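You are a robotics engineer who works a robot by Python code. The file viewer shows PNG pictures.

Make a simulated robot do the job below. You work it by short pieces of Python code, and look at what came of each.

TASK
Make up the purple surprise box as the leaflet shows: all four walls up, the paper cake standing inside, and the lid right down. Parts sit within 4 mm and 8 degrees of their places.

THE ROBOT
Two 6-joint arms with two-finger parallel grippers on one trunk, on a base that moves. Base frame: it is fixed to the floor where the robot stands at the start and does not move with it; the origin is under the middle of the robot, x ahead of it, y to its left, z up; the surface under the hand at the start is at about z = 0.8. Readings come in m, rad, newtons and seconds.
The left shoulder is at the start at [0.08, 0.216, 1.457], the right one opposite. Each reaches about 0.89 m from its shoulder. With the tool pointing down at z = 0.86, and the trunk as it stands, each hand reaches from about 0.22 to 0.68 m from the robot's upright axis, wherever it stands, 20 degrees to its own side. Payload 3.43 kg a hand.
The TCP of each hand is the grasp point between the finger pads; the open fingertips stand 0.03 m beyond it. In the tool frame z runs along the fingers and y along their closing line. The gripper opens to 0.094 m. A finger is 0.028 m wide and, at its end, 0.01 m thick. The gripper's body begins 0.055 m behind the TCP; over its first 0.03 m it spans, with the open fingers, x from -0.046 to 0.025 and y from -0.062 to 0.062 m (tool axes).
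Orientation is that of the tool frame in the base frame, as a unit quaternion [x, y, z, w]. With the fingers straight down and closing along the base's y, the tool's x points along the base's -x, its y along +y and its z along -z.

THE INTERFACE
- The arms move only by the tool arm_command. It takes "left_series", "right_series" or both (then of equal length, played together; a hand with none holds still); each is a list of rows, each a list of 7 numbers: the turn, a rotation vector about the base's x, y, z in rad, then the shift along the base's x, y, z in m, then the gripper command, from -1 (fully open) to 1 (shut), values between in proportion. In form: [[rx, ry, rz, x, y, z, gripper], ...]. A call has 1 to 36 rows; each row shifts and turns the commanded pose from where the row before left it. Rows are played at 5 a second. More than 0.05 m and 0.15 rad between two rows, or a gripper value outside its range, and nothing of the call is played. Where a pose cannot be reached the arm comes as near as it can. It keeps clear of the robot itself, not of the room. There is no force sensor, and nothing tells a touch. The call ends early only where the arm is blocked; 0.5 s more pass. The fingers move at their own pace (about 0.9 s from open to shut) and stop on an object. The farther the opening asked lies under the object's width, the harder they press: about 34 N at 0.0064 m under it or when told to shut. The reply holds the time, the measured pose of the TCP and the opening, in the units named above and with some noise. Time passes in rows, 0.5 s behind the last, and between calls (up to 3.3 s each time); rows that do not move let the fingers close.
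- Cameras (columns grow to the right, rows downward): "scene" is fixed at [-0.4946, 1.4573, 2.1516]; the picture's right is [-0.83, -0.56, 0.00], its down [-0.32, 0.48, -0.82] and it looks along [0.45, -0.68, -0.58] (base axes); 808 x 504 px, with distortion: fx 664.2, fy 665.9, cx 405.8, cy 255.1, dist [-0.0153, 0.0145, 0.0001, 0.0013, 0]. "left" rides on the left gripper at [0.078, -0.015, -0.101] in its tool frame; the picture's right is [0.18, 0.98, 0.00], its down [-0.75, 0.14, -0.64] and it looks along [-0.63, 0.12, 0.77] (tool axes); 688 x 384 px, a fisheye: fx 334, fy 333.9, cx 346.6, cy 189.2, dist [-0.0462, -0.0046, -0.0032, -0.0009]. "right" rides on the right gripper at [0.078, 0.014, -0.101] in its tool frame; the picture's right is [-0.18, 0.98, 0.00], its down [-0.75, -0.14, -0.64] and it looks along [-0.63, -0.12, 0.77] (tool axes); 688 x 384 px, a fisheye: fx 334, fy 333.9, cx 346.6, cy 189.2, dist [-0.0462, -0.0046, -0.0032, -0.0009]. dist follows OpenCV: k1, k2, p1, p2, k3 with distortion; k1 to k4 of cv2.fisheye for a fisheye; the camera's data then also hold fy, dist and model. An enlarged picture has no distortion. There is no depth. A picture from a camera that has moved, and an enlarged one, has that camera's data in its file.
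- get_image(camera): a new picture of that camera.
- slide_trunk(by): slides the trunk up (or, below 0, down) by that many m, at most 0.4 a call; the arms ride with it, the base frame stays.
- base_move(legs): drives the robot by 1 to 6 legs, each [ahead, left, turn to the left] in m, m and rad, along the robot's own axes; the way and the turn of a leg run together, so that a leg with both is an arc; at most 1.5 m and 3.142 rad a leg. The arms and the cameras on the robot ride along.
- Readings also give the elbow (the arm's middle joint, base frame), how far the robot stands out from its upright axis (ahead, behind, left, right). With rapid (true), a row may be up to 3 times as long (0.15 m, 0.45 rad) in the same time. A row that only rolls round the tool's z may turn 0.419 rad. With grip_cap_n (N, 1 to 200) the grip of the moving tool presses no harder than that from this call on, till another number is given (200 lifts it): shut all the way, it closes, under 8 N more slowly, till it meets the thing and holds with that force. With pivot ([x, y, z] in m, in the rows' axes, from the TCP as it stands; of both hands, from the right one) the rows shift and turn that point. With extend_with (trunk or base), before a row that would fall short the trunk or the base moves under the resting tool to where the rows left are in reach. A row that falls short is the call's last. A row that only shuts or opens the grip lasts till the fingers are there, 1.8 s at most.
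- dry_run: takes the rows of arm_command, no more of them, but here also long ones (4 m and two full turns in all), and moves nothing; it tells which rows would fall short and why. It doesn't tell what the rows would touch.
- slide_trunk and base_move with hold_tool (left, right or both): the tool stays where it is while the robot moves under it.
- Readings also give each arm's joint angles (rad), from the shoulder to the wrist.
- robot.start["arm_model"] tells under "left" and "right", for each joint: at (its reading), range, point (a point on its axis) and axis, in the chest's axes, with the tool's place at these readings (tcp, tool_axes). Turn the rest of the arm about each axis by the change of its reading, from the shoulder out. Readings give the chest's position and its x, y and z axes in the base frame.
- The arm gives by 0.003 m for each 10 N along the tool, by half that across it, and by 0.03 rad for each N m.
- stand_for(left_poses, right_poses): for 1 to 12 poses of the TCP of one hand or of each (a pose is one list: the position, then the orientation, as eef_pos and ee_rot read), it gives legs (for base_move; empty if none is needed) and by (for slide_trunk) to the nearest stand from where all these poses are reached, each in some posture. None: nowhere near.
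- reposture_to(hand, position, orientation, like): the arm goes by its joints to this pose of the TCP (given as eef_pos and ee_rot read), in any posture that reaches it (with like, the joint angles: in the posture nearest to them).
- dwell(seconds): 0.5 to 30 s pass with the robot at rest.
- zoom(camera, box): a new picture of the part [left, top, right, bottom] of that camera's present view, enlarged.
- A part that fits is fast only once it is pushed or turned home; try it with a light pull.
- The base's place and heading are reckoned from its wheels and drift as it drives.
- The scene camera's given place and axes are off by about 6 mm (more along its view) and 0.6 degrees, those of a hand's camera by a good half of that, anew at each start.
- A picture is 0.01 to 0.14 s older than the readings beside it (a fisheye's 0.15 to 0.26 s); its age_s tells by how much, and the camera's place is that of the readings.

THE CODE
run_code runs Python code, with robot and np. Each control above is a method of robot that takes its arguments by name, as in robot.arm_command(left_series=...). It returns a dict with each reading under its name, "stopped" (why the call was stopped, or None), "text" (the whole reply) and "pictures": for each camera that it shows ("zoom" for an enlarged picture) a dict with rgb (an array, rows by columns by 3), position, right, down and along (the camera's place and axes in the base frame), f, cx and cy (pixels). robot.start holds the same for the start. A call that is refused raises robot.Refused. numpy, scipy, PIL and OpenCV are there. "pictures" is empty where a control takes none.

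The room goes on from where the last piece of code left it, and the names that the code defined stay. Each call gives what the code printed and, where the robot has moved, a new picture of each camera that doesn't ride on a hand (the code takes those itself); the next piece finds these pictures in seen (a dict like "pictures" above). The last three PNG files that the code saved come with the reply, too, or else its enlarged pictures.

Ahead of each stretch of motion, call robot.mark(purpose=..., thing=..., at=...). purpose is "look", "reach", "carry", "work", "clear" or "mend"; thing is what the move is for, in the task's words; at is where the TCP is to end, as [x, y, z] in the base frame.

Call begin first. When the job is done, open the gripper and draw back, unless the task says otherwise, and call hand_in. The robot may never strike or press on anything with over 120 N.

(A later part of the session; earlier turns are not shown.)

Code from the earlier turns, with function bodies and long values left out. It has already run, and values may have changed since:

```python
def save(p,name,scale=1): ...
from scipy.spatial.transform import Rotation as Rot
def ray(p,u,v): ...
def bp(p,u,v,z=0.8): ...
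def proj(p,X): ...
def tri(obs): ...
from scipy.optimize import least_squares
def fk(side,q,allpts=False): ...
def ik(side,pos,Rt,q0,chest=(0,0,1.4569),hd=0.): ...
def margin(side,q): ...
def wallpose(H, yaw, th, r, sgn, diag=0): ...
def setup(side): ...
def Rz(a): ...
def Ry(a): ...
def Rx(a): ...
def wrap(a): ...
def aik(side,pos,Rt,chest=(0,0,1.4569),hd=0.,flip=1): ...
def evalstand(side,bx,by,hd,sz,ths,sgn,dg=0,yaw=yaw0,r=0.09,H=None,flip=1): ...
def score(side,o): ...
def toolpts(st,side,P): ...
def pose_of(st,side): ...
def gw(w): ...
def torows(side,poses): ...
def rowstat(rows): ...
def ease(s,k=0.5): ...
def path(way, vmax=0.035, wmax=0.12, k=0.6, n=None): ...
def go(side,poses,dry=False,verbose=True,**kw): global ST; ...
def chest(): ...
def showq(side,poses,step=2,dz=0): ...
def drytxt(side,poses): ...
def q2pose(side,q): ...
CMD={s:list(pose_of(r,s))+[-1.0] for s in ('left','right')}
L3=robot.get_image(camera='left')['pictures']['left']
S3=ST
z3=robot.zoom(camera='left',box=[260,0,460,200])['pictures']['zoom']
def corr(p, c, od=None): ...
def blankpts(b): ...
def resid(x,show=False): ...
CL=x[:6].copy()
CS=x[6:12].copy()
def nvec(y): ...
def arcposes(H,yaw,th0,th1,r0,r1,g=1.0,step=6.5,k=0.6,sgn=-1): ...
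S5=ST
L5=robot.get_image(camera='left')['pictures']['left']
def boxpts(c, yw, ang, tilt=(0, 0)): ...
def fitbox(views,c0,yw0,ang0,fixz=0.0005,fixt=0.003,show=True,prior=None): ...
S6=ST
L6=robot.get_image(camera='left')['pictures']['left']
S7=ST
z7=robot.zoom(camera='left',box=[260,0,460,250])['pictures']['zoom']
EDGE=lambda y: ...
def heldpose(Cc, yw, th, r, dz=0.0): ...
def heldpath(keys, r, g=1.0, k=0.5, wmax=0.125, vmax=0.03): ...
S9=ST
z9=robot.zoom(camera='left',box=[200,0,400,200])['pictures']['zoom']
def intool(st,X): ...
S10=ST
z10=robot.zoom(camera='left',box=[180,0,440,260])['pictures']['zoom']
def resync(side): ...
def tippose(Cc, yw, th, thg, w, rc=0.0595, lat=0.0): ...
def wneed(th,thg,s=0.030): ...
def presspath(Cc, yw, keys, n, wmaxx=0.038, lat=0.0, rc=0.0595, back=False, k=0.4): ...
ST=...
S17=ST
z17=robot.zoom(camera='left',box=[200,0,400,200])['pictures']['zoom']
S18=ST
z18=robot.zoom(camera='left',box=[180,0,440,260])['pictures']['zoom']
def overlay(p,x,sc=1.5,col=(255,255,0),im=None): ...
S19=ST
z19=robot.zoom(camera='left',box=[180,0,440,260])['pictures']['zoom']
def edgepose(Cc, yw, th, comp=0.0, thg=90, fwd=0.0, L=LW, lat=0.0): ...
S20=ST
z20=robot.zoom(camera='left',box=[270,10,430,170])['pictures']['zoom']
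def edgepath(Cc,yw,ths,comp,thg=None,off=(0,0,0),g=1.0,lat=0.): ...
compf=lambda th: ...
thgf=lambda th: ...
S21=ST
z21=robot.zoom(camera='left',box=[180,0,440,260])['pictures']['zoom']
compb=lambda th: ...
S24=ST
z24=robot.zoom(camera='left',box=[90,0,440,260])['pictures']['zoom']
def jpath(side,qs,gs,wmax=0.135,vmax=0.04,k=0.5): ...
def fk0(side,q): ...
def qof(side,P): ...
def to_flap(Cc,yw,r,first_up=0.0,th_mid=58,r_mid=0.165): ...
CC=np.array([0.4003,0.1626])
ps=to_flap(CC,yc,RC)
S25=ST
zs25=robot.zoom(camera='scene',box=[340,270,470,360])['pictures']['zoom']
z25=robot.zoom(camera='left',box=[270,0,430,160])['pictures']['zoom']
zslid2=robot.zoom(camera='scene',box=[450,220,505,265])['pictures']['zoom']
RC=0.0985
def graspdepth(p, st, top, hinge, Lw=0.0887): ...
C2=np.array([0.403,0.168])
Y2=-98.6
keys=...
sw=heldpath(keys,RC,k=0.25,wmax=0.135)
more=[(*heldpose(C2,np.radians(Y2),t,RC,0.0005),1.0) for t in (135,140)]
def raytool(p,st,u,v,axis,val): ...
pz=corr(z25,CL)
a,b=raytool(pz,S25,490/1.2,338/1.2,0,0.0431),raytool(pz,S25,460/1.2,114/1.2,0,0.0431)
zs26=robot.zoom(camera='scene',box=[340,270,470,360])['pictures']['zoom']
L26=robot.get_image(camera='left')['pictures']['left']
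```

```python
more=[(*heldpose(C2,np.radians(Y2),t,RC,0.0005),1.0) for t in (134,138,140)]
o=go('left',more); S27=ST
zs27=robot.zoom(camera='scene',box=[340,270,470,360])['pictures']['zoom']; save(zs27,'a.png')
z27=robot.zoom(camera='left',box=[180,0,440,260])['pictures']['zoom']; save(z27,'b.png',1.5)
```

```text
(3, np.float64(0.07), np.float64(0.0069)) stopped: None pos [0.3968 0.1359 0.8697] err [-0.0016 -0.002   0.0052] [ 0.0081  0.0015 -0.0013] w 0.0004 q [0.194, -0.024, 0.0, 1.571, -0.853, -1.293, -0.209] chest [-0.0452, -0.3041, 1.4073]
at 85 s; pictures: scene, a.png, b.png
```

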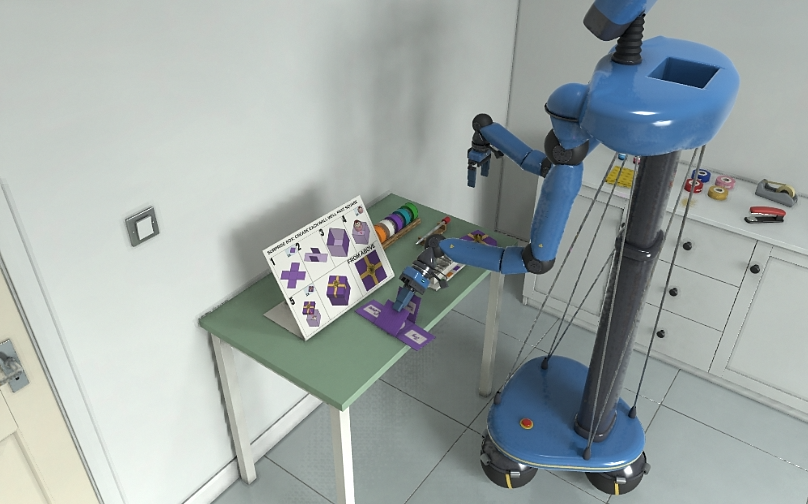

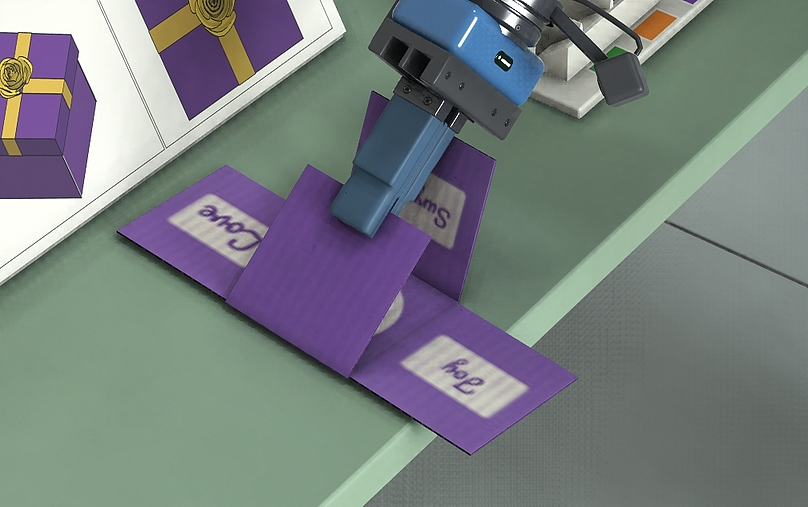

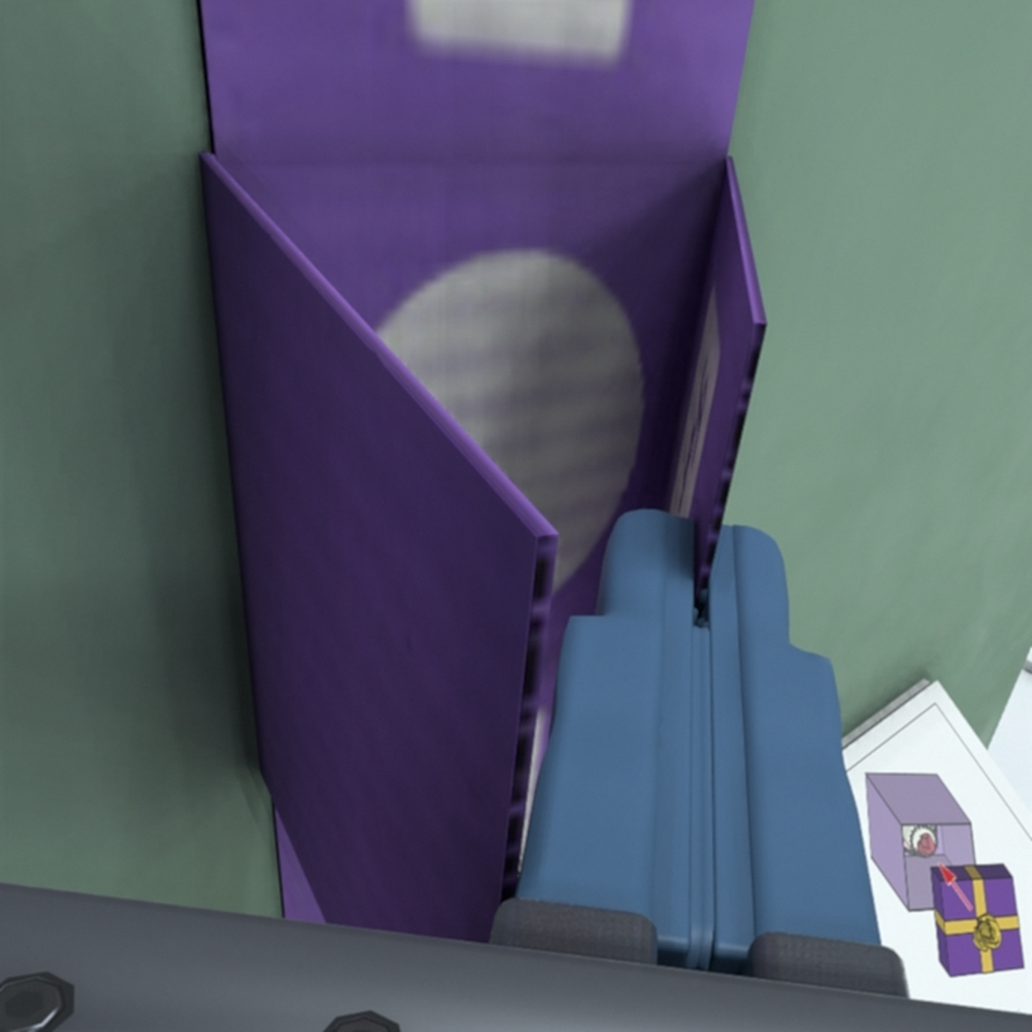

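```python
back=heldpath([(*C2,Y2,140,0.0005),(*C2,Y2,84,0.0005)],RC)
robot.mark(purpose='clear',thing='second wall of the purple surprise box',at=[float(x) for x in back[-1][0]])
o=go('left',back+[(back[-1][0],back[-1][1],gw(0.06))]); S28=ST
zs28=robot.zoom(camera='scene',box=[340,270,470,360])['pictures']['zoom']; save(zs28,'a.png')
z28=robot.zoom(camera='left',box=[130,0,470,260])['pictures']['zoom']; save(z28,'b.png',1.5)
```

```text
(11, np.float64(0.121), np.float64(0.0119)) stopped: None pos [0.4095 0.2184 0.8986] err [-0.0018 -0.0043 -0.0006] [ 0.0027  0.0038 -0.0024] w 0.0602 q [0.714, 0.412, 0.0, 1.316, 0.066, -1.81, -0.853] chest [-0.0422, -0.3019, 1.407]
at 88 s; pictures: scene, a.png, b.png
```

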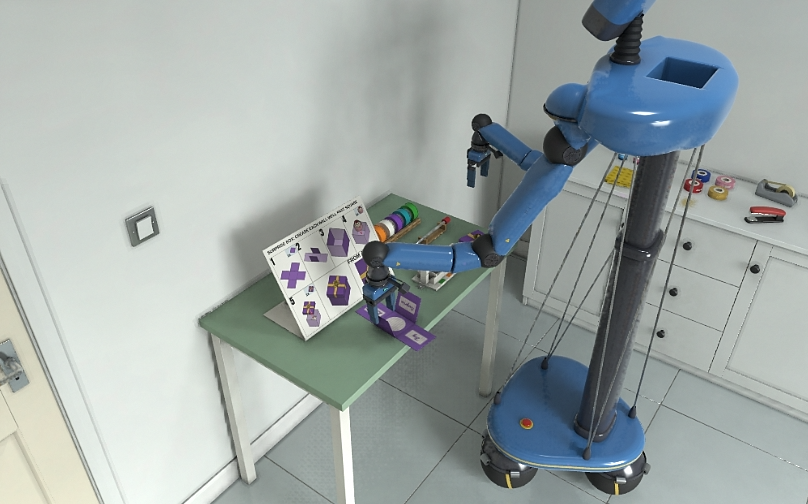

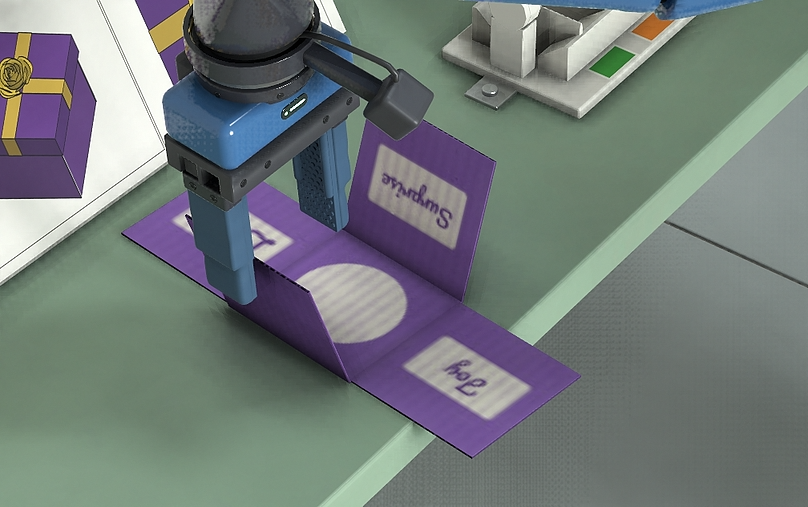

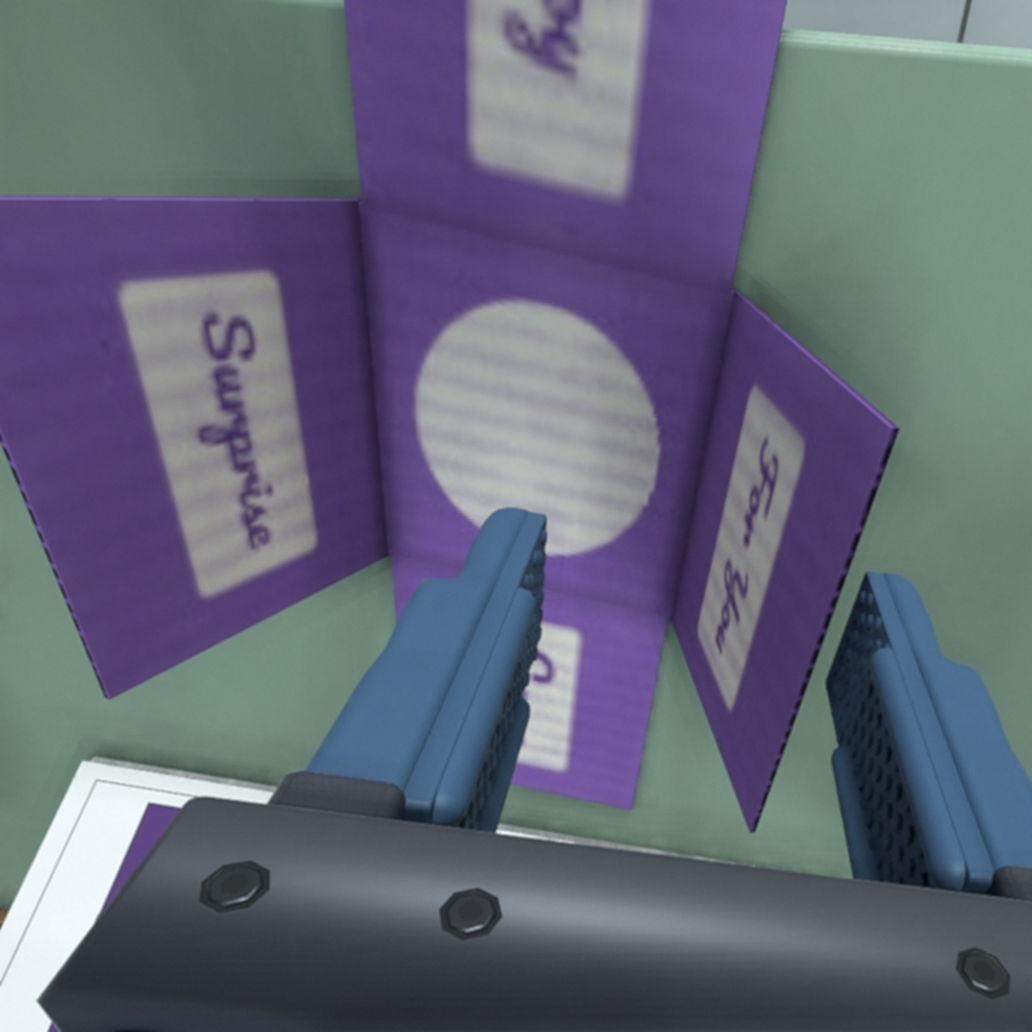

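```python
P28=dict(c_near_left=(461,300),c_far_left=(350,381),Jo1=(581,376),Jo2=(471,458),Su2=(495,162),FY1=(309,292),Lo1=(121,233),c_near_right=(344,230))
P28z={k:(u/1.5,v/1.5) for k,(u,v) in dict(c_near_left=(360,200),c_far_left=(735,291),FY1=(891,430),FY2=(751,830),c_far_right=(671,616),c_near_right=(391,555),Su1=(109,697),Lo1=(632,809)).items()}
x28s=fitbox([(corr(zs28,CS),P28)],C2,np.radians(81.4),[78,72,0,0])
x28h=fitbox([(corr(z28,CL),P28z)],C2,np.radians(81.4),[78,72,0,0],fixz=0.002)
P27z={k:(u/1.5,v/1.5) for k,(u,v) in dict(c_near_left=(213,153),c_far_left=(724,157),FY1=(755,323),Su2=(557,535)).items()}
P27=dict(c_near_left=(459,302),c_far_left=(349,377),Jo1=(578,378),Jo2=(470,455),Su2=(495,160),FY1=(431,237),Lo1=(116,232),FY2=(309,165),c_far_right=(226,301),Lo2=(223,165),Su1=(372,91))
x27=fitbox([(corr(zs27,CS),P27)],C2,np.radians(81.4),[70,137,0,0],fixz=0.004,fixt=0.05)
x27=fitbox([(corr(z27,CL),P27z)],C2,np.radians(81.4),[70,137,0,0],fixz=0.004,fixt=0.05)
```

```text
{'c_near_left': ((1.0), (2.5)), 'c_far_left': ((0.6), (-0.2)), 'Jo1': ((1.2), (0.3)), 'Jo2': ((0.3), (0.6)), 'Su2': ((-0.4), (-1.0)), 'FY1': ((-1.2), (-1.1)), 'Lo1': ((0.2), (-0.2)), 'c_near_right': ((-1.8), (-1.1))}
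centre [0.4024 0.164  0.801 ] yaw 80.53 walls Su FY Jo Lo [74.2 69.   0.1 -0. ] tilt [-0.02  0.02]
{'c_near_left': ((1.9), (0.2)), 'c_far_left': ((-1.4), (-0.8)), 'FY1': ((0.6), (-0.6)), 'FY2': ((-0.7), (1.3)), 'c_far_right': ((-1.1), (0.6)), 'c_near_right': ((0.5), (-0.5)), 'Su1': ((-0.6), (1.1)), 'Lo1': ((0.3), (-1.3))}
centre [0.4012 0.1637 0.7985] yaw 80.7 walls Su FY Jo Lo [73.1 69.7  0.   0.1] tilt [0.02 0.02]
{'c_near_left': ((-2.2), (1.6)), 'c_far_left': ((-1.1), (1.4)), 'Jo1': ((0.3), (-1.4)), 'Jo2': ((0.3), (0.3)), 'Su2': ((0.4), (0.4)), 'FY1': ((1.7), (-1.2)), 'Lo1': ((-1.1), (0.4)), 'FY2': ((0.2), (-1.8)), 'c_far_right': ((0.1), (1.1)), 'Lo2': ((1.8), (-0.3)), 'Su1': ((-0.5), (-0.8))}
centre [0.4065 0.1625 0.798 ] yaw 81.58 walls Su FY Jo Lo [ 72.8 136.8  -0.1   0. ] tilt [-0.25 -2.12]
{'c_near_left': ((0.1), (-0.0)), 'c_far_left': ((-0.2), (0.1)), 'FY1': ((0.0), (-0.2)), 'Su2': ((0.0), (0.1))}
centre [0.4017 0.1677 0.8014] yaw 81.24 walls Su FY Jo Lo [ 74.2 136.4  -0.   -0. ] tilt [ 0.16 -3.26]
at 88 s; pictures: none, as the robot has not moved
```

```python
CB=np.array([0.4007,0.1641]); yb=np.radians(-9.35)
ps=to_flap(CB,yb,0.0945,first_up=0.028); print(rowstat(torows('left',ps))); showq('left',ps,3); t=drytxt('left',ps[:36]); print(t)
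assert 'every row' in t
robot.mark(purpose='reach',thing='third wall of the purple surprise box',at=[float(x) for x in ps[-1][0]])
ps.append((ps[-1][0],ps[-1][1],1.0))
o=go('left',ps); S29=ST
zs29=robot.zoom(camera='scene',box=[340,270,470,360])['pictures']['zoom']; save(zs29,'a.png')
z29=robot.zoom(camera='left',box=[270,0,430,160])['pictures']['zoom']; save(z29,'b.png',1.2)
L29=robot.get_image(camera='left')['pictures']['left']; save(L29,'l.png',1.5)
Hh=np.array([*CB,0.8007])-0.045*nvec(yb); print('hinge in tool',intool(S29,Hh))
```

```text
(25, np.float64(0.129), np.float64(0.0317))
[0.4086 0.2214 0.9122] tip [0.4079 0.2181 0.8823] [ 0.7187  0.4199  0.      1.3434  0.0697 -1.8525 -0.8552] 0.579
[0.3606 0.2233 0.9437] tip [0.3667 0.2218 0.9143] [ 0.8469  0.226   0.      1.7197  0.1936 -1.8429 -0.7552] 0.501
[0.288  0.1876 0.9332] tip [0.3004 0.185  0.906 ] [ 1.0507 -0.034   0.      1.9587  0.4205 -1.7644 -0.5897] 0.442
[0.2586 0.1977 0.9407] tip [0.277  0.1948 0.9172] [ 1.2633 -0.0903  0.      1.9616  0.6679 -1.7157 -0.4537] 0.441
[0.232  0.2093 0.9134] tip [0.2547 0.2052 0.8943] [ 1.4473 -0.0855  0.      1.777   0.8843 -1.6902 -0.3593] 0.488
[0.2124 0.205  0.8768] tip [0.2387 0.2007 0.8632] [ 1.5854 -0.0772  0.      1.5331  1.08   -1.674  -0.2945] 0.542
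[0.2192 0.1859 0.8245] tip [0.2483 0.181  0.8193] [ 1.625   0.0248  0.      1.0419  1.3094 -1.6783 -0.4449] 0.627
[0.232  0.1919 0.804 ] tip [0.2616 0.187  0.8032] [ 1.593   0.2184  0.      0.5602  1.4188 -1.6827 -0.8032] 0.674
[0.2631 0.1868 0.8007] tip [0.2927 0.1819 0.8007] [ 1.4924  0.2631  0.      0.4399  1.505  -1.6264 -0.8696] 0.68
[0.2631 0.1868 0.8007] tip [0.2927 0.1819 0.8007] [ 1.4924  0.2631  0.      0.4399  1.505  -1.6264 -0.8696] 0.68
every row is in reach
(26, np.float64(0.129), np.float64(0.0317)) stopped: None pos [0.2617 0.1859 0.8014] err [-0.0014 -0.0009  0.0007] [ 0.0041  0.0017 -0.0009] w 0.0003 q [1.497, 0.257, 0.0, 0.457, 1.499, -1.63, -0.862] chest [-0.0425, -0.3021, 1.407]
hinge in tool [-0.0012  0.0005  0.0957]
at 94 s; pictures: scene, a.png, b.png, l.png
```

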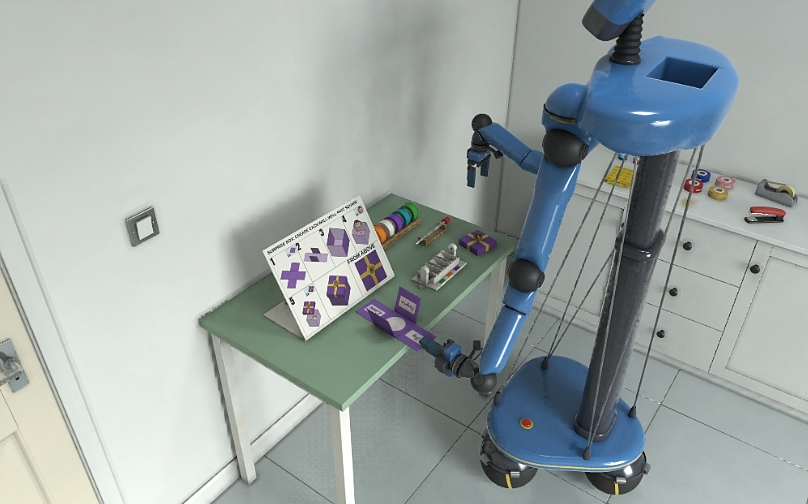

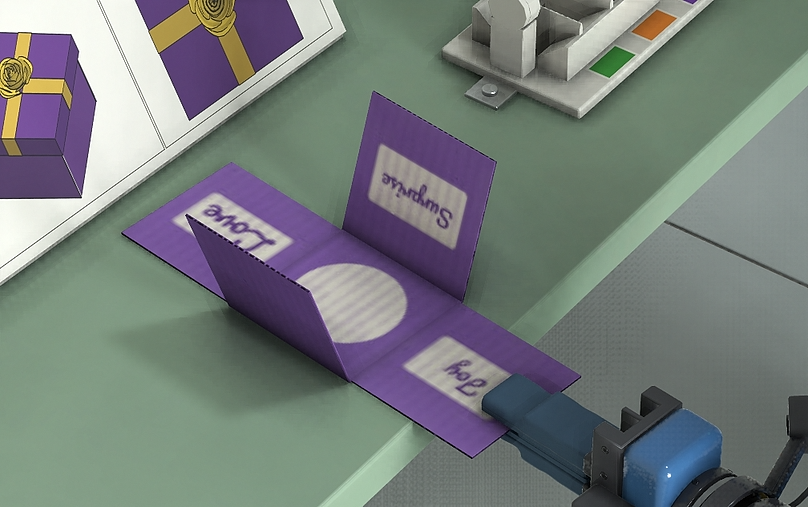

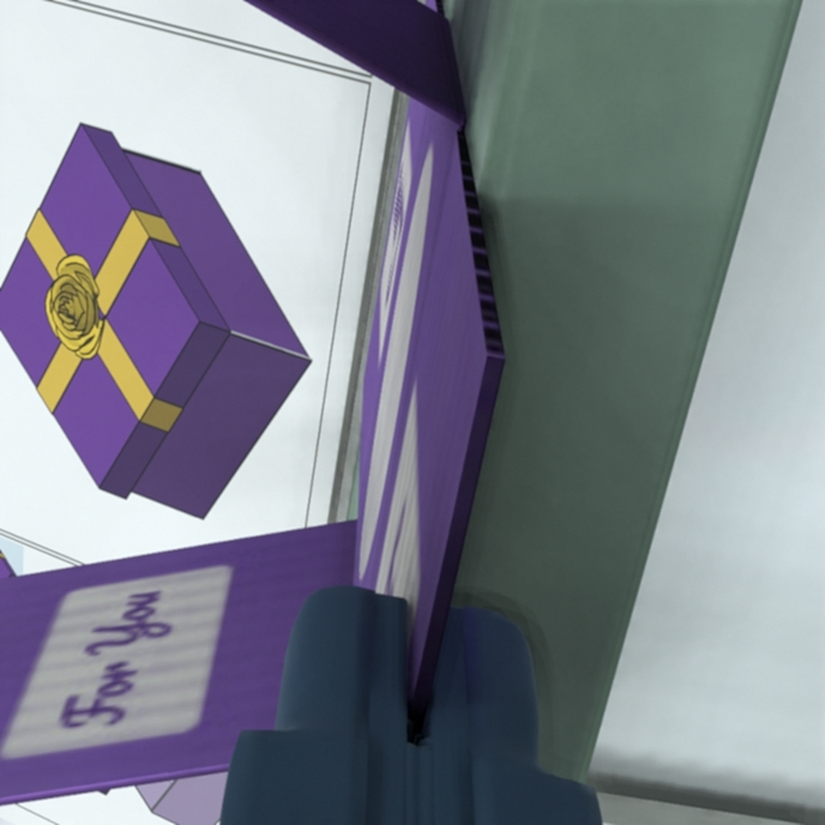

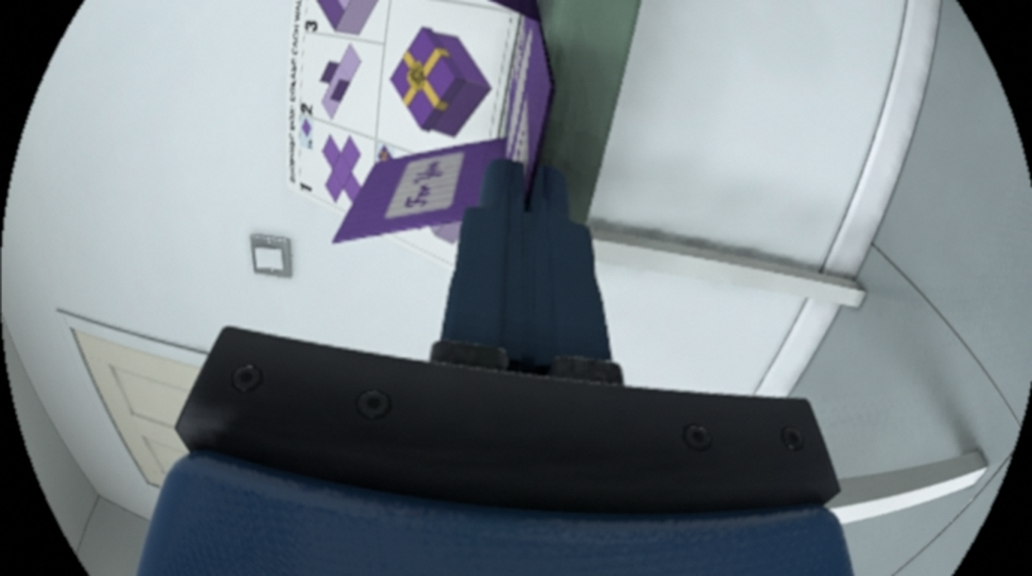

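```python
RB=0.0958
C3=np.array([0.402,0.166]); Y3=-181
robot.mark(purpose='work',thing='third wall of the purple surprise box (fold up, turn the blank, crease well past square)',at=[float(x) for x in heldpose(C3,np.radians(Y3),140,RB)[0]])
keys=[(*CB,-9.35,0,0),(*CB,-9.35,45,0.0005),(0.399,0.166,-13,88,0.001),(0.398,0.168,-90,92,0.001),(0.400,0.167,Y3+8,96,0.001),(*C3,Y3,112,0.0008),(*C3,Y3,139,0.0005)]
sw=heldpath(keys,RB,k=0.2,wmax=0.138); print(rowstat(torows('left',sw))); t=drytxt('left',sw[1::2]+[sw[-1]]); print(t); assert 'every row' in t
o=go('left',sw); S30=ST
zs30=robot.zoom(camera='scene',box=[340,270,470,360])['pictures']['zoom']; save(zs30,'a.png')
z30=robot.zoom(camera='left',box=[150,0,450,260])['pictures']['zoom']; save(z30,'b.png',1.5)
```

```text
(50, np.float64(0.144), np.float64(0.0125))
every row is in reach
(36, np.float64(0.144), np.float64(0.0125)) stopped: None pos [0.4286 0.1881 0.8975] err [-0.0025 -0.0011  0.0002] [ 0.006   0.0041 -0.0044] w 0.0003 q [0.609, 0.316, 0.0, 1.461, -0.003, -1.712, -1.595] chest [-0.0424, -0.302, 1.407]
(14, np.float64(0.116), np.float64(0.0098)) stopped: None pos [0.3724 0.1667 0.864 ] err [-0.0023  0.0002 -0.0001] [ 0.0031 -0.0101  0.0003] w 0.0003 q [0.956, -0.112, 0.0, 1.656, 0.78, -1.108, -2.751] chest [-0.0426, -0.302, 1.407]
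at 105 s; pictures: scene, a.png, b.png
```

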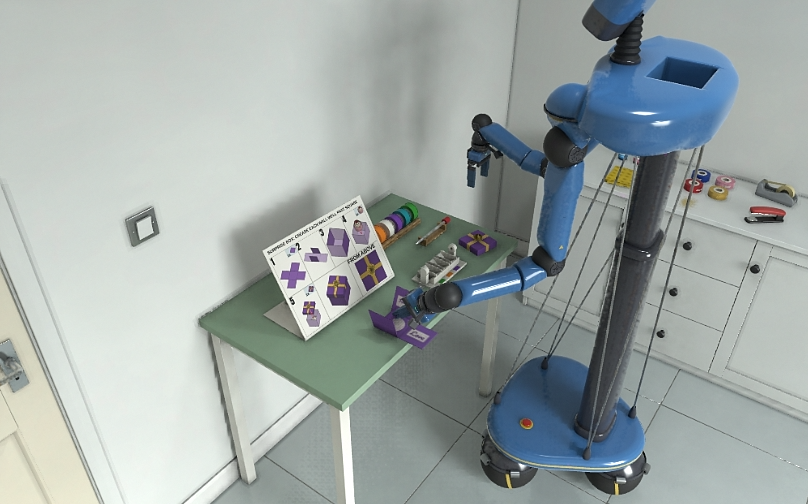

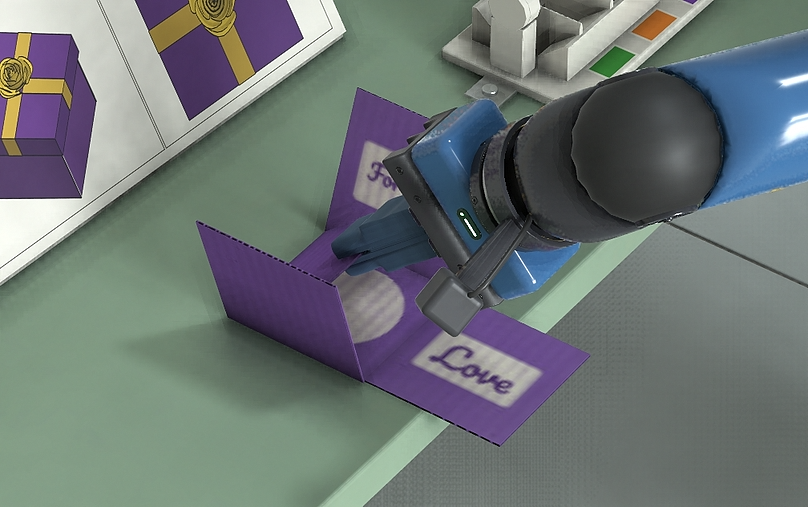

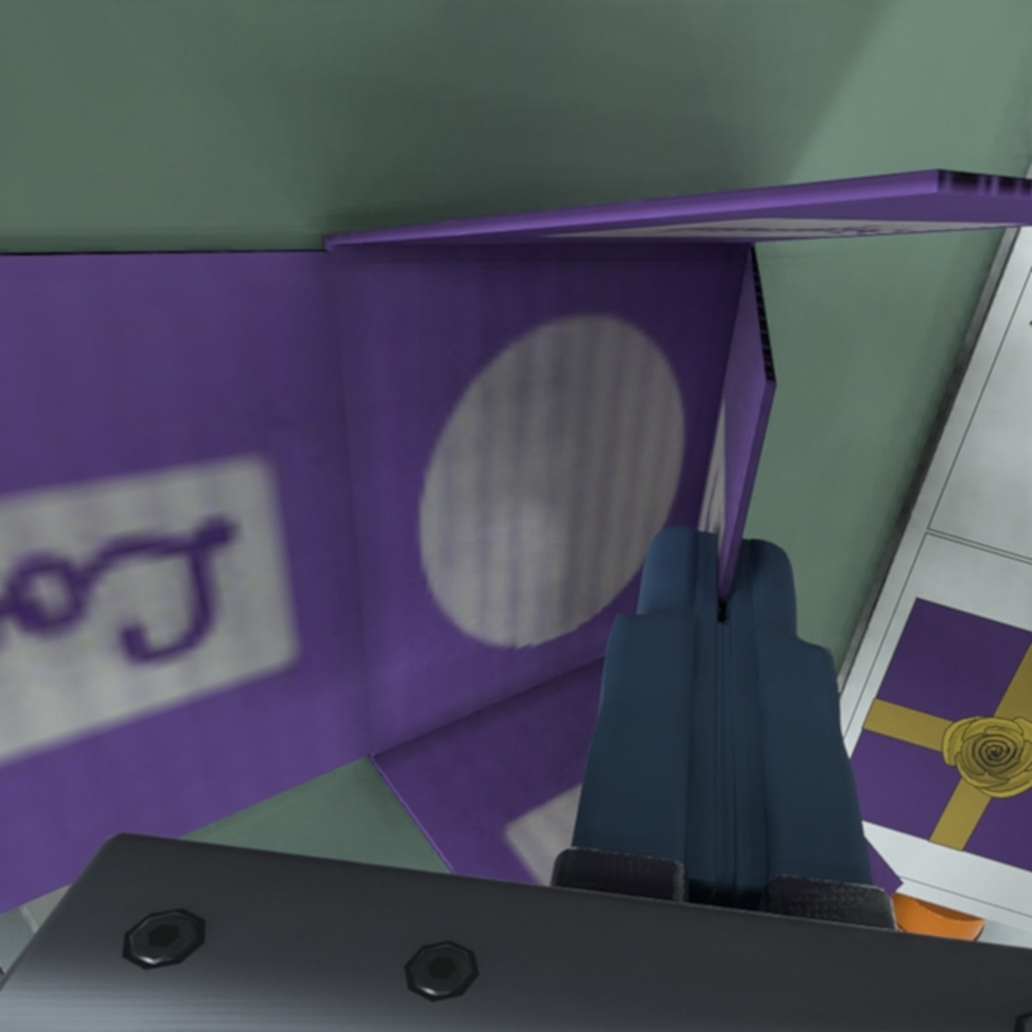

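```python
more=[(*heldpose(C3,np.radians(Y3+d),t,RB,0.0005),1.0) for t,d in ((143,0.5),(147,2),(149,3))]
print(drytxt('left',more+[(*heldpose(C3,np.radians(Y3+7),155,RB,0.0005),1.0)])); showq('left',more+[(*heldpose(C3,np.radians(Y3+7),155,RB,0.0005),1.0)],1)
o=go('left',more); S31=ST
zs31=robot.zoom(camera='scene',box=[340,270,470,360])['pictures']['zoom']; save(zs31,'a.png')
z31=robot.zoom(camera='left',box=[150,0,450,260])['pictures']['zoom']; save(z31,'b.png',1.5)
```

```text
left hand would fall short: row 4 (row 4: joint 6 at its end (1 is at the shoulder); short by 0.007 m and 0.07 rad; another posture of the arm reaches the last pose; with extend_with the robot looks for a place from which the rows are in reach)
[0.3705 0.1663 0.8589] tip [0.3945 0.1661 0.8408] [ 0.9797 -0.1247  0.      1.6202  0.8665 -1.0673 -2.8289] 0.523
[0.3667 0.1654 0.8534] tip [0.3918 0.1658 0.837 ] [ 1.0035 -0.1443  0.      1.584   0.9701 -1.013  -2.9183] 0.531
[0.3649 0.1647 0.8505] tip [0.3906 0.1656 0.8351] [ 1.0125 -0.1545  0.      1.5647  1.025  -0.983  -2.9643] 0.535
[0.3604 0.1616 0.8417] tip [0.3874 0.1645 0.829 ] [ 1.0235 -0.1861  0.      1.5021  1.2118 -0.879  -3.1165] 0.548
[0.3604 0.1616 0.8417] tip [0.3874 0.1645 0.829 ] [ 1.0235 -0.1861  0.      1.5021  1.2118 -0.879  -3.1165] 0.548
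(3, np.float64(0.075), np.float64(0.0067)) stopped: None pos [0.3633 0.1638 0.8502] err [-0.0016 -0.0009 -0.0003] [ 0.0034 -0.0064 -0.0005] w 0.0003 q [1.019, -0.157, 0.0, 1.56, 1.038, -0.984, -2.983] chest [-0.0432, -0.3032, 1.4066]
at 106 s; pictures: scene, a.png, b.png
```

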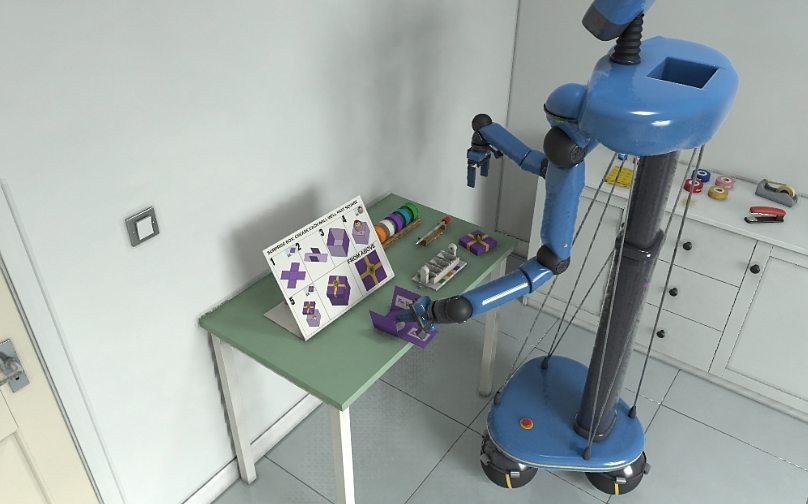

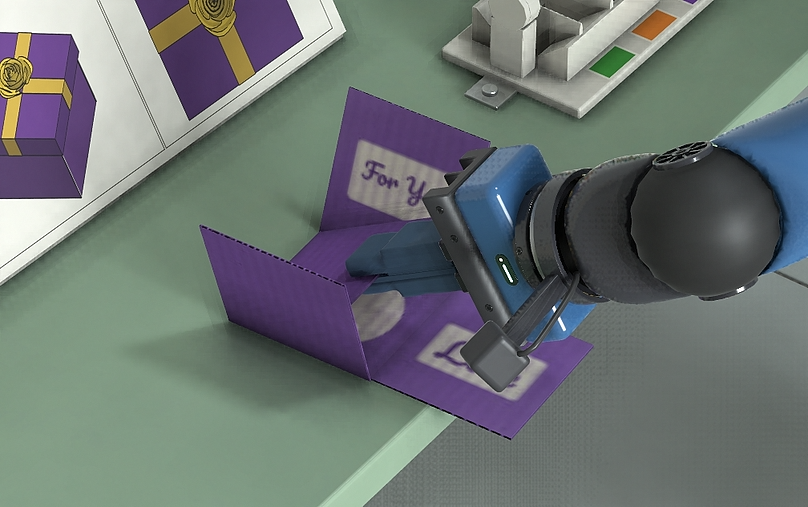

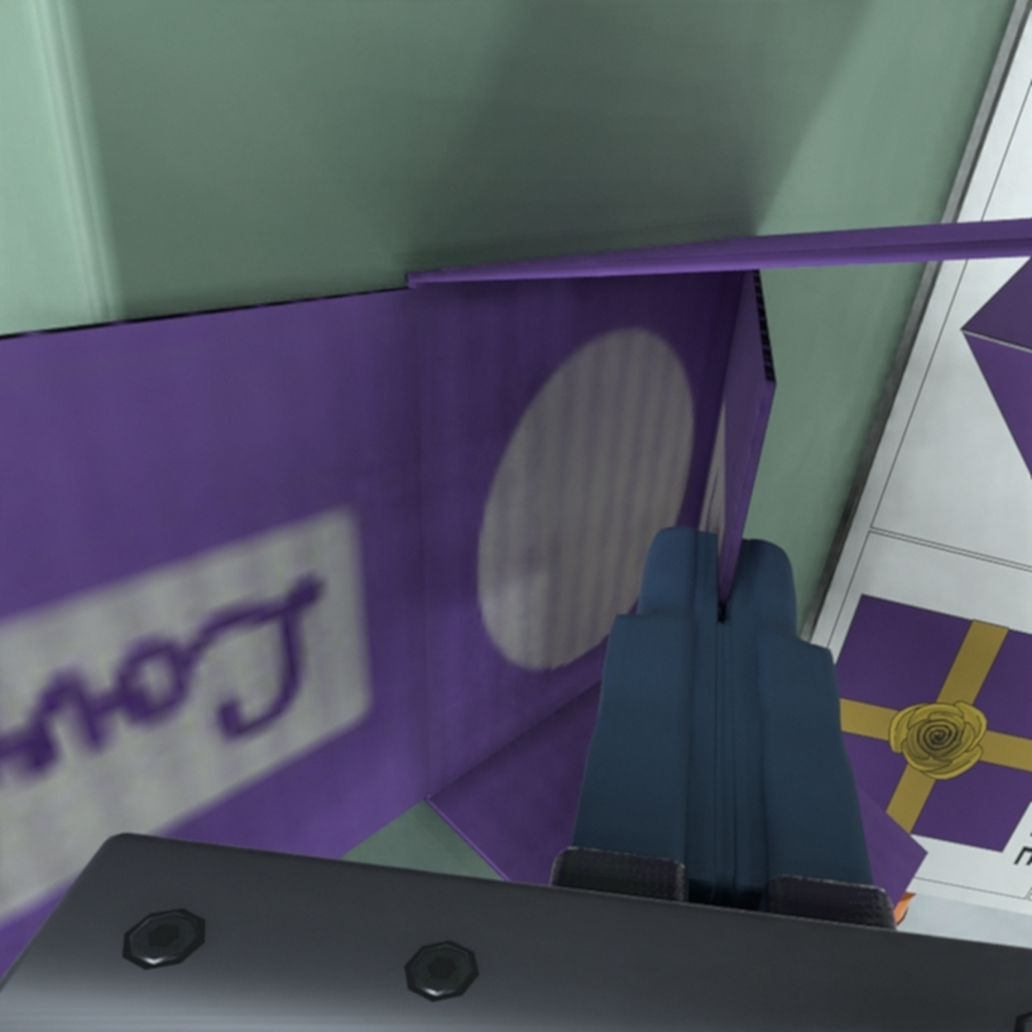

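```python
def zbox(z,u,v,half,L):
    # box in the plain picture round a point of an enlarged one
    o,d=ray(z,u,v); c=proj(L,o+d*0.1)[0]; return [int(c[0]-half),int(c[1]-half),int(c[0]+half),int(c[1]+half)]
L31=robot.get_image(camera='left')['pictures']['left']
b=zbox(z31,410/1.5,280/1.5,16,L31); print(b); za_=robot.zoom(camera='left',box=b)['pictures']['zoom']; save(za_,'a.png')
b=zbox(z31,428/1.5,798/1.5,16,L31); print(b); zb_=robot.zoom(camera='left',box=b)['pictures']['zoom']; save(zb_,'b.png')
zc_=robot.zoom(camera='scene',box=[390,322,410,338])['pictures']['zoom']; save(zc_,'c.png')
```

```text
[229, 15, 261, 47]
[226, 191, 258, 223]
at 106 s; pictures: a.png, b.png, c.png
```

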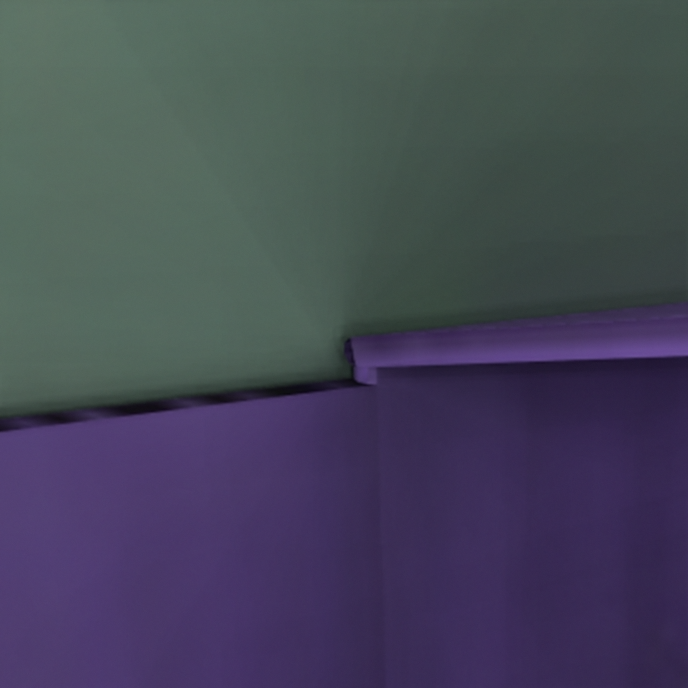

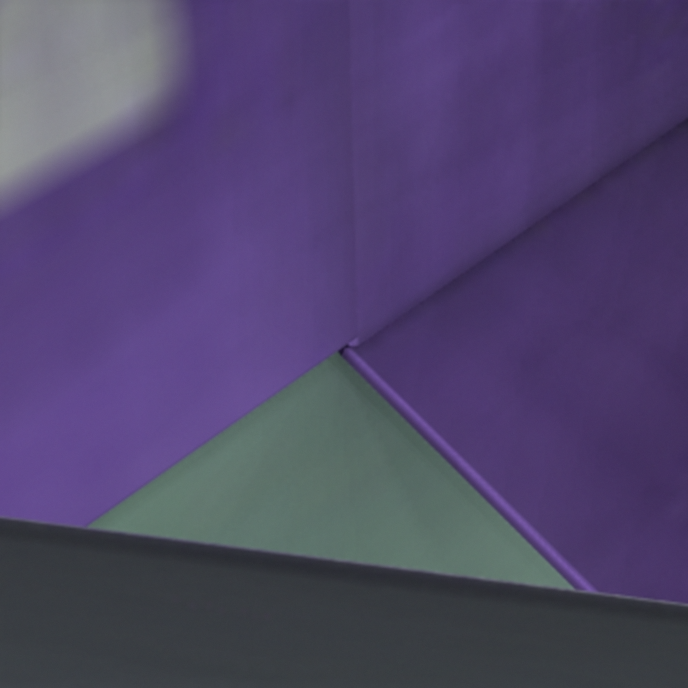

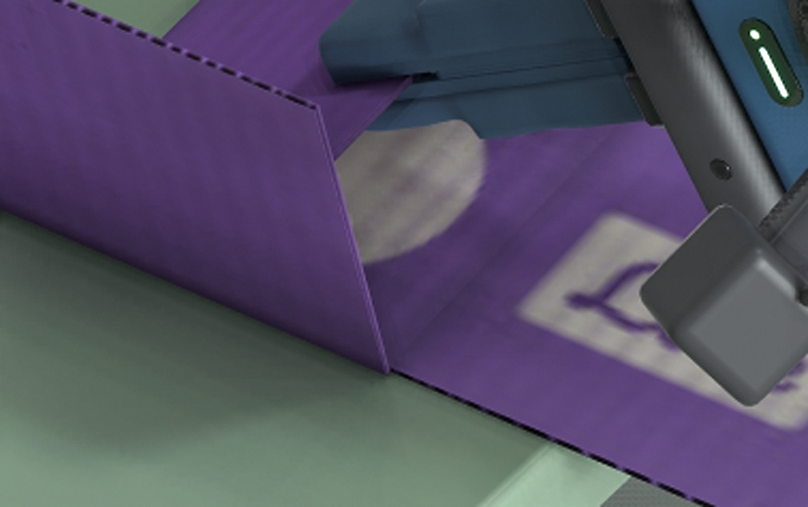

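```python
C4=np.array([0.404,0.166]); Y4=-189.0
back=heldpath([(*C3,Y3+3,149,0.0005),(*C3,Y3-3,120,0.0005),(*C4,Y4,82,0.0003)],RB)
y4=np.radians(Y4); LWB=0.0885
m1=edgepose(C4,y4,81,-0.007,thg=84,L=LWB); e0=edgepose(C4,y4,80,-0.0045,thg=88,L=LWB)
robot.mark(purpose='work',thing='third wall of the purple surprise box (ease back upright)',at=[float(x) for x in back[-1][0]])
o=go('left',back+[(back[-1][0],back[-1][1],gw(0.022))])
robot.mark(purpose='reach',thing='top edge of the third wall of the purple surprise box',at=[float(x) for x in e0[0]])
ps=path([tuple(CMD['left']),(*m1,CMD['left'][2])],n=3,k=0.3)+[(*e0,1.0),(*e0,1.0)]
o=go('left',ps); S32=ST
zs32=robot.zoom(camera='scene',box=[340,270,470,360])['pictures']['zoom']; save(zs32,'a.png')
z32=robot.zoom(camera='left',box=[180,0,440,260])['pictures']['zoom']; save(z32,'b.png',1.5)
```

```text
(13, np.float64(0.123), np.float64(0.0118)) stopped: None pos [0.459  0.1545 0.8961] err [-0.0026 -0.0024  0.0002] [ 0.0017 -0.002   0.0008] w 0.0224 q [0.483, 0.445, 0.0, 1.251, -0.086, -1.805, -2.227] chest [-0.0426, -0.3034, 1.4065]
(5, np.float64(0.07), np.float64(0.0111)) stopped: None pos [0.4657 0.1552 0.9229] err [ 0.0003 -0.0011  0.0005] [-0.0026  0.0022 -0.0014] w 0.0003 q [0.506, 0.414, 0.0, 1.391, -0.021, -1.834, -2.241] chest [-0.0423, -0.3029, 1.4076]
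at 111 s; pictures: scene, a.png, b.png
```

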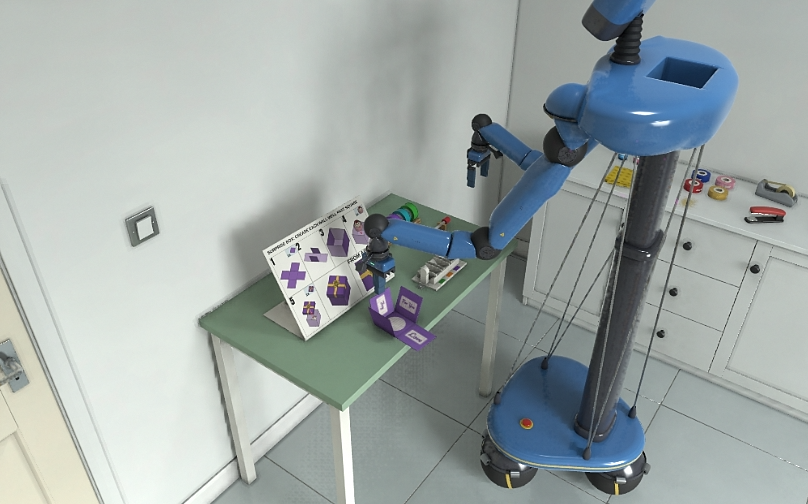

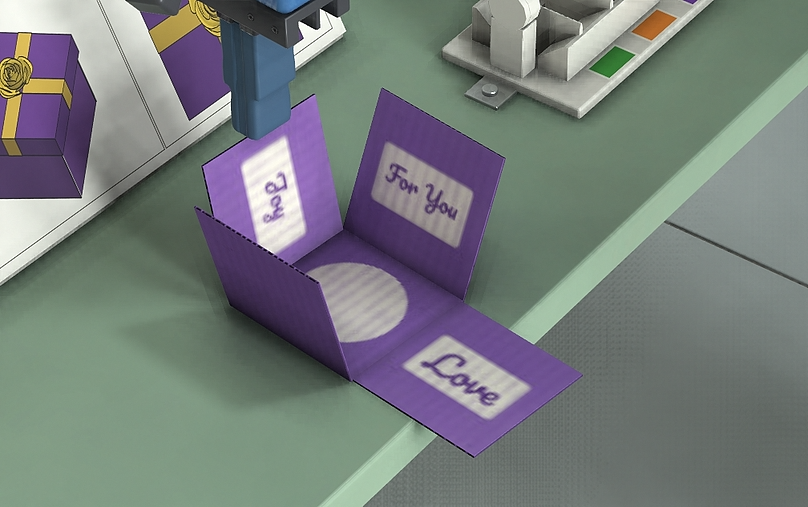

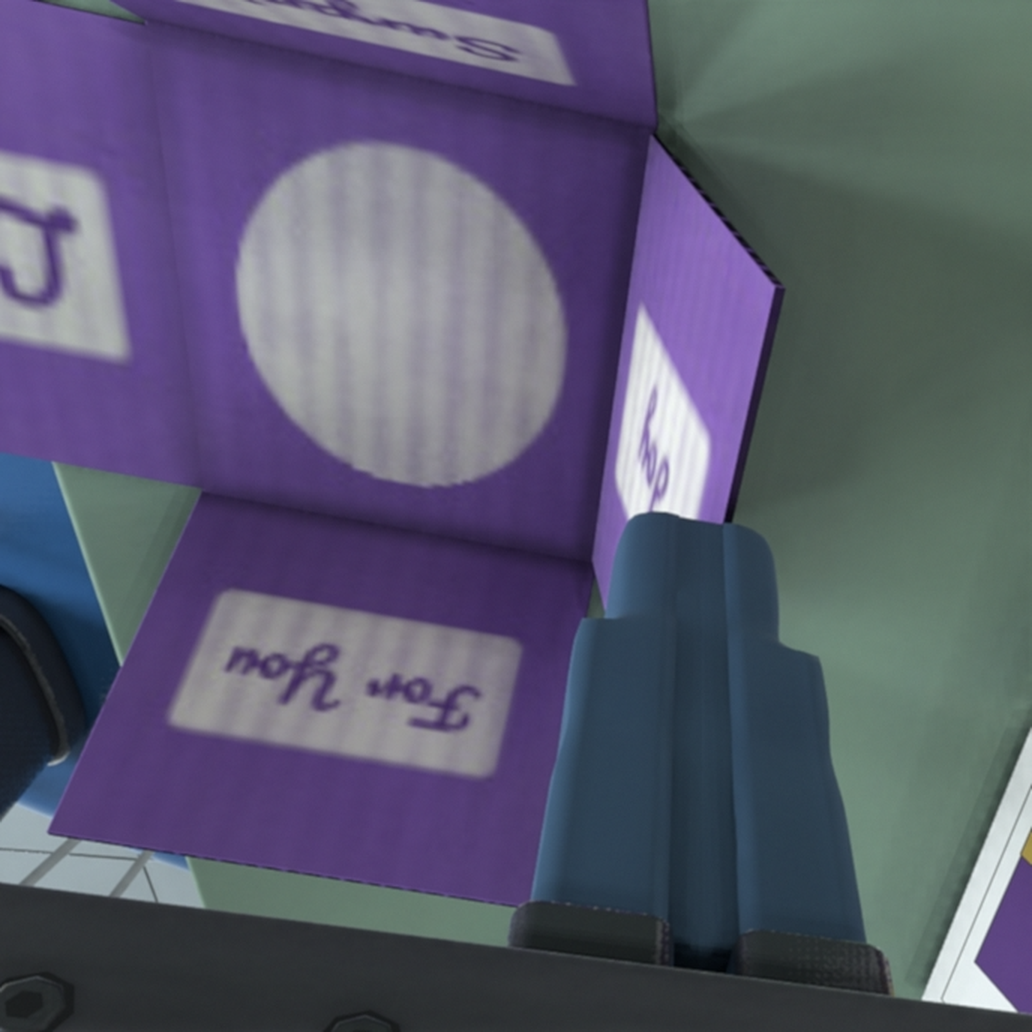

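```python
P32=dict(c_near_left=(230,304),c_near_right=(352,380),c_far_right=(464,299),c_far_left=(343,229),Lo2=(474,456),Lo1=(583,375),Jo1=(203,167),Jo2=(315,95),Su1=(319,282),Su2=(195,207),FY1=(382,89),FY2=(504,159))
P32z={k:(u/1.5,v/1.5) for k,(u,v) in dict(c_near_left=(651,131),Jo1=(777,287),c_far_left=(592,561),c_far_right=(203,490),FY2=(50,831),c_near_right=(146,22)).items()}
x32s=fitbox([(corr(zs32,CS),P32)],C4,np.radians(-99),[74,69,78,0])
x32h=fitbox([(corr(z32,CL),P32z)],C4,np.radians(-99),[74,69,78,0],fixz=0.002)
print(raytool(corr(z32,CL),S32,729/1.5,520/1.5,2,0.0355), raytool(corr(z32,CL),S32,700/1.5,520/1.5,2,0.03))
```

```text
{'c_near_left': ((1.6), (0.0)), 'c_near_right': ((0.7), (0.7)), 'c_far_right': ((-1.1), (2.9)), 'c_far_left': ((-0.7), (-0.0)), 'Lo2': ((0.4), (1.6)), 'Lo1': ((1.0), (-0.2)), 'Jo1': ((-0.6), (0.1)), 'Jo2': ((0.8), (-0.7)), 'Su1': ((-0.6), (0.2)), 'Su2': ((-0.7), (-1.5)), 'FY1': ((-1.0), (-1.9)), 'FY2': ((0.3), (-1.6))}
centre [0.4019 0.1636 0.801 ] yaw -98.98 walls Su FY Jo Lo [73.2 69.2 76.9  0.1] tilt [-0.02  0.02]
{'c_near_left': ((1.6), (2.1)), 'Jo1': ((0.1), (-1.0)), 'c_far_left': ((1.6), (-1.6)), 'c_far_right': ((-1.0), (-1.9)), 'FY2': ((-0.8), (0.8)), 'c_near_right': ((-1.4), (1.6))}
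centre [0.3987 0.163  0.7979] yaw -99.18 walls Su FY Jo Lo [74.  68.4 76.   0. ] tilt [0.04 0.08]
[0.0116 0.0009 0.0355] [ 0.0135 -0.0036  0.03  ]
at 111 s; pictures: none, as the robot has not moved
```

```python
def camM(p): 
    A=np.stack([p['right'],p['down'],p['along']],1).astype(float); U,_,Vt=np.linalg.svd(A); return U@Vt
def mount(p,st,side='left'):
    P,Rm=pose_of(st,side); return Rm.T@(np.array(p['position'])-P),Rm.T@camM(p)
ms=[mount(p,s) for p,s in [(L3,S3),(z3,S3),(L5,S5),(L6,S6),(z7,S7),(z9,S9),(z10,S10),(z17,S17),(z18,S18),(z19,S19),(z20,S20),(z21,S21),(z24,S24),(z25,S25),(z28,S28),(z32,S32)]]
for t,A in ms: print(t,Rot.from_matrix(A@ms[0][1].T).as_rotvec())
for p,s,uv in [(z32,S32,(700,520)),(z21,S21,(700,520)),(z20,S20,(526,688)),(z17,S17,(1.5*536,1.5*432))]:
    print(raytool(corr(p,CL),s,uv[0]/1.5,uv[1]/1.5,2,0.03),raytool(p,s,uv[0]/1.5,uv[1]/1.5,2,0.03))
```

```text
[ 0.0794 -0.0136 -0.1031] [0. 0. 0.]
[ 0.0794 -0.0136 -0.1031] [0. 0. 0.]
[ 0.0785 -0.0139 -0.1014] [ 0.0025 -0.0002 -0.0024]
[ 0.0773 -0.0131 -0.1009] [ 0.0014  0.0016 -0.0029]
[ 0.0781 -0.0148 -0.1013] [0.0005 0.0018 0.0005]
[ 0.077  -0.0179 -0.1038] [ 0.0006  0.0059 -0.0021]
[ 0.0763 -0.0164 -0.0994] [ 0.0031  0.0003 -0.0024]
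[ 0.078  -0.0146 -0.1018] [0.001  0.0002 0.0009]
[ 0.0783 -0.0171 -0.1023] [0.0004 0.0025 0.0006]
[ 0.0768 -0.015  -0.1021] [ 0.0019  0.0009 -0.0003]
[ 0.0771 -0.0171 -0.102 ] [0.0022 0.0021 0.0003]
[ 0.0775 -0.0164 -0.1019] [ 0.0012  0.0033 -0.0031]
[ 0.0772 -0.0151 -0.1004] [ 0.0043  0.0016 -0.0008]
[ 0.0763 -0.015  -0.1009] [ 0.0039  0.0023 -0.0009]
[ 0.0785 -0.0133 -0.1013] [ 0.0051  0.0008 -0.0028]
[ 0.0773 -0.0168 -0.101 ] [0.0013 0.0028 0.0009]
[ 0.0135 -0.0036  0.03  ] [ 0.0148 -0.0027  0.03  ]
[ 0.0133 -0.0027  0.03  ] [ 0.0147 -0.0018  0.03  ]
[ 0.0128 -0.0036  0.03  ] [ 0.0141 -0.0027  0.03  ]
[0.0134 0.     0.03  ] [0.0147 0.001  0.03  ]
at 111 s; pictures: none, as the robot has not moved
```

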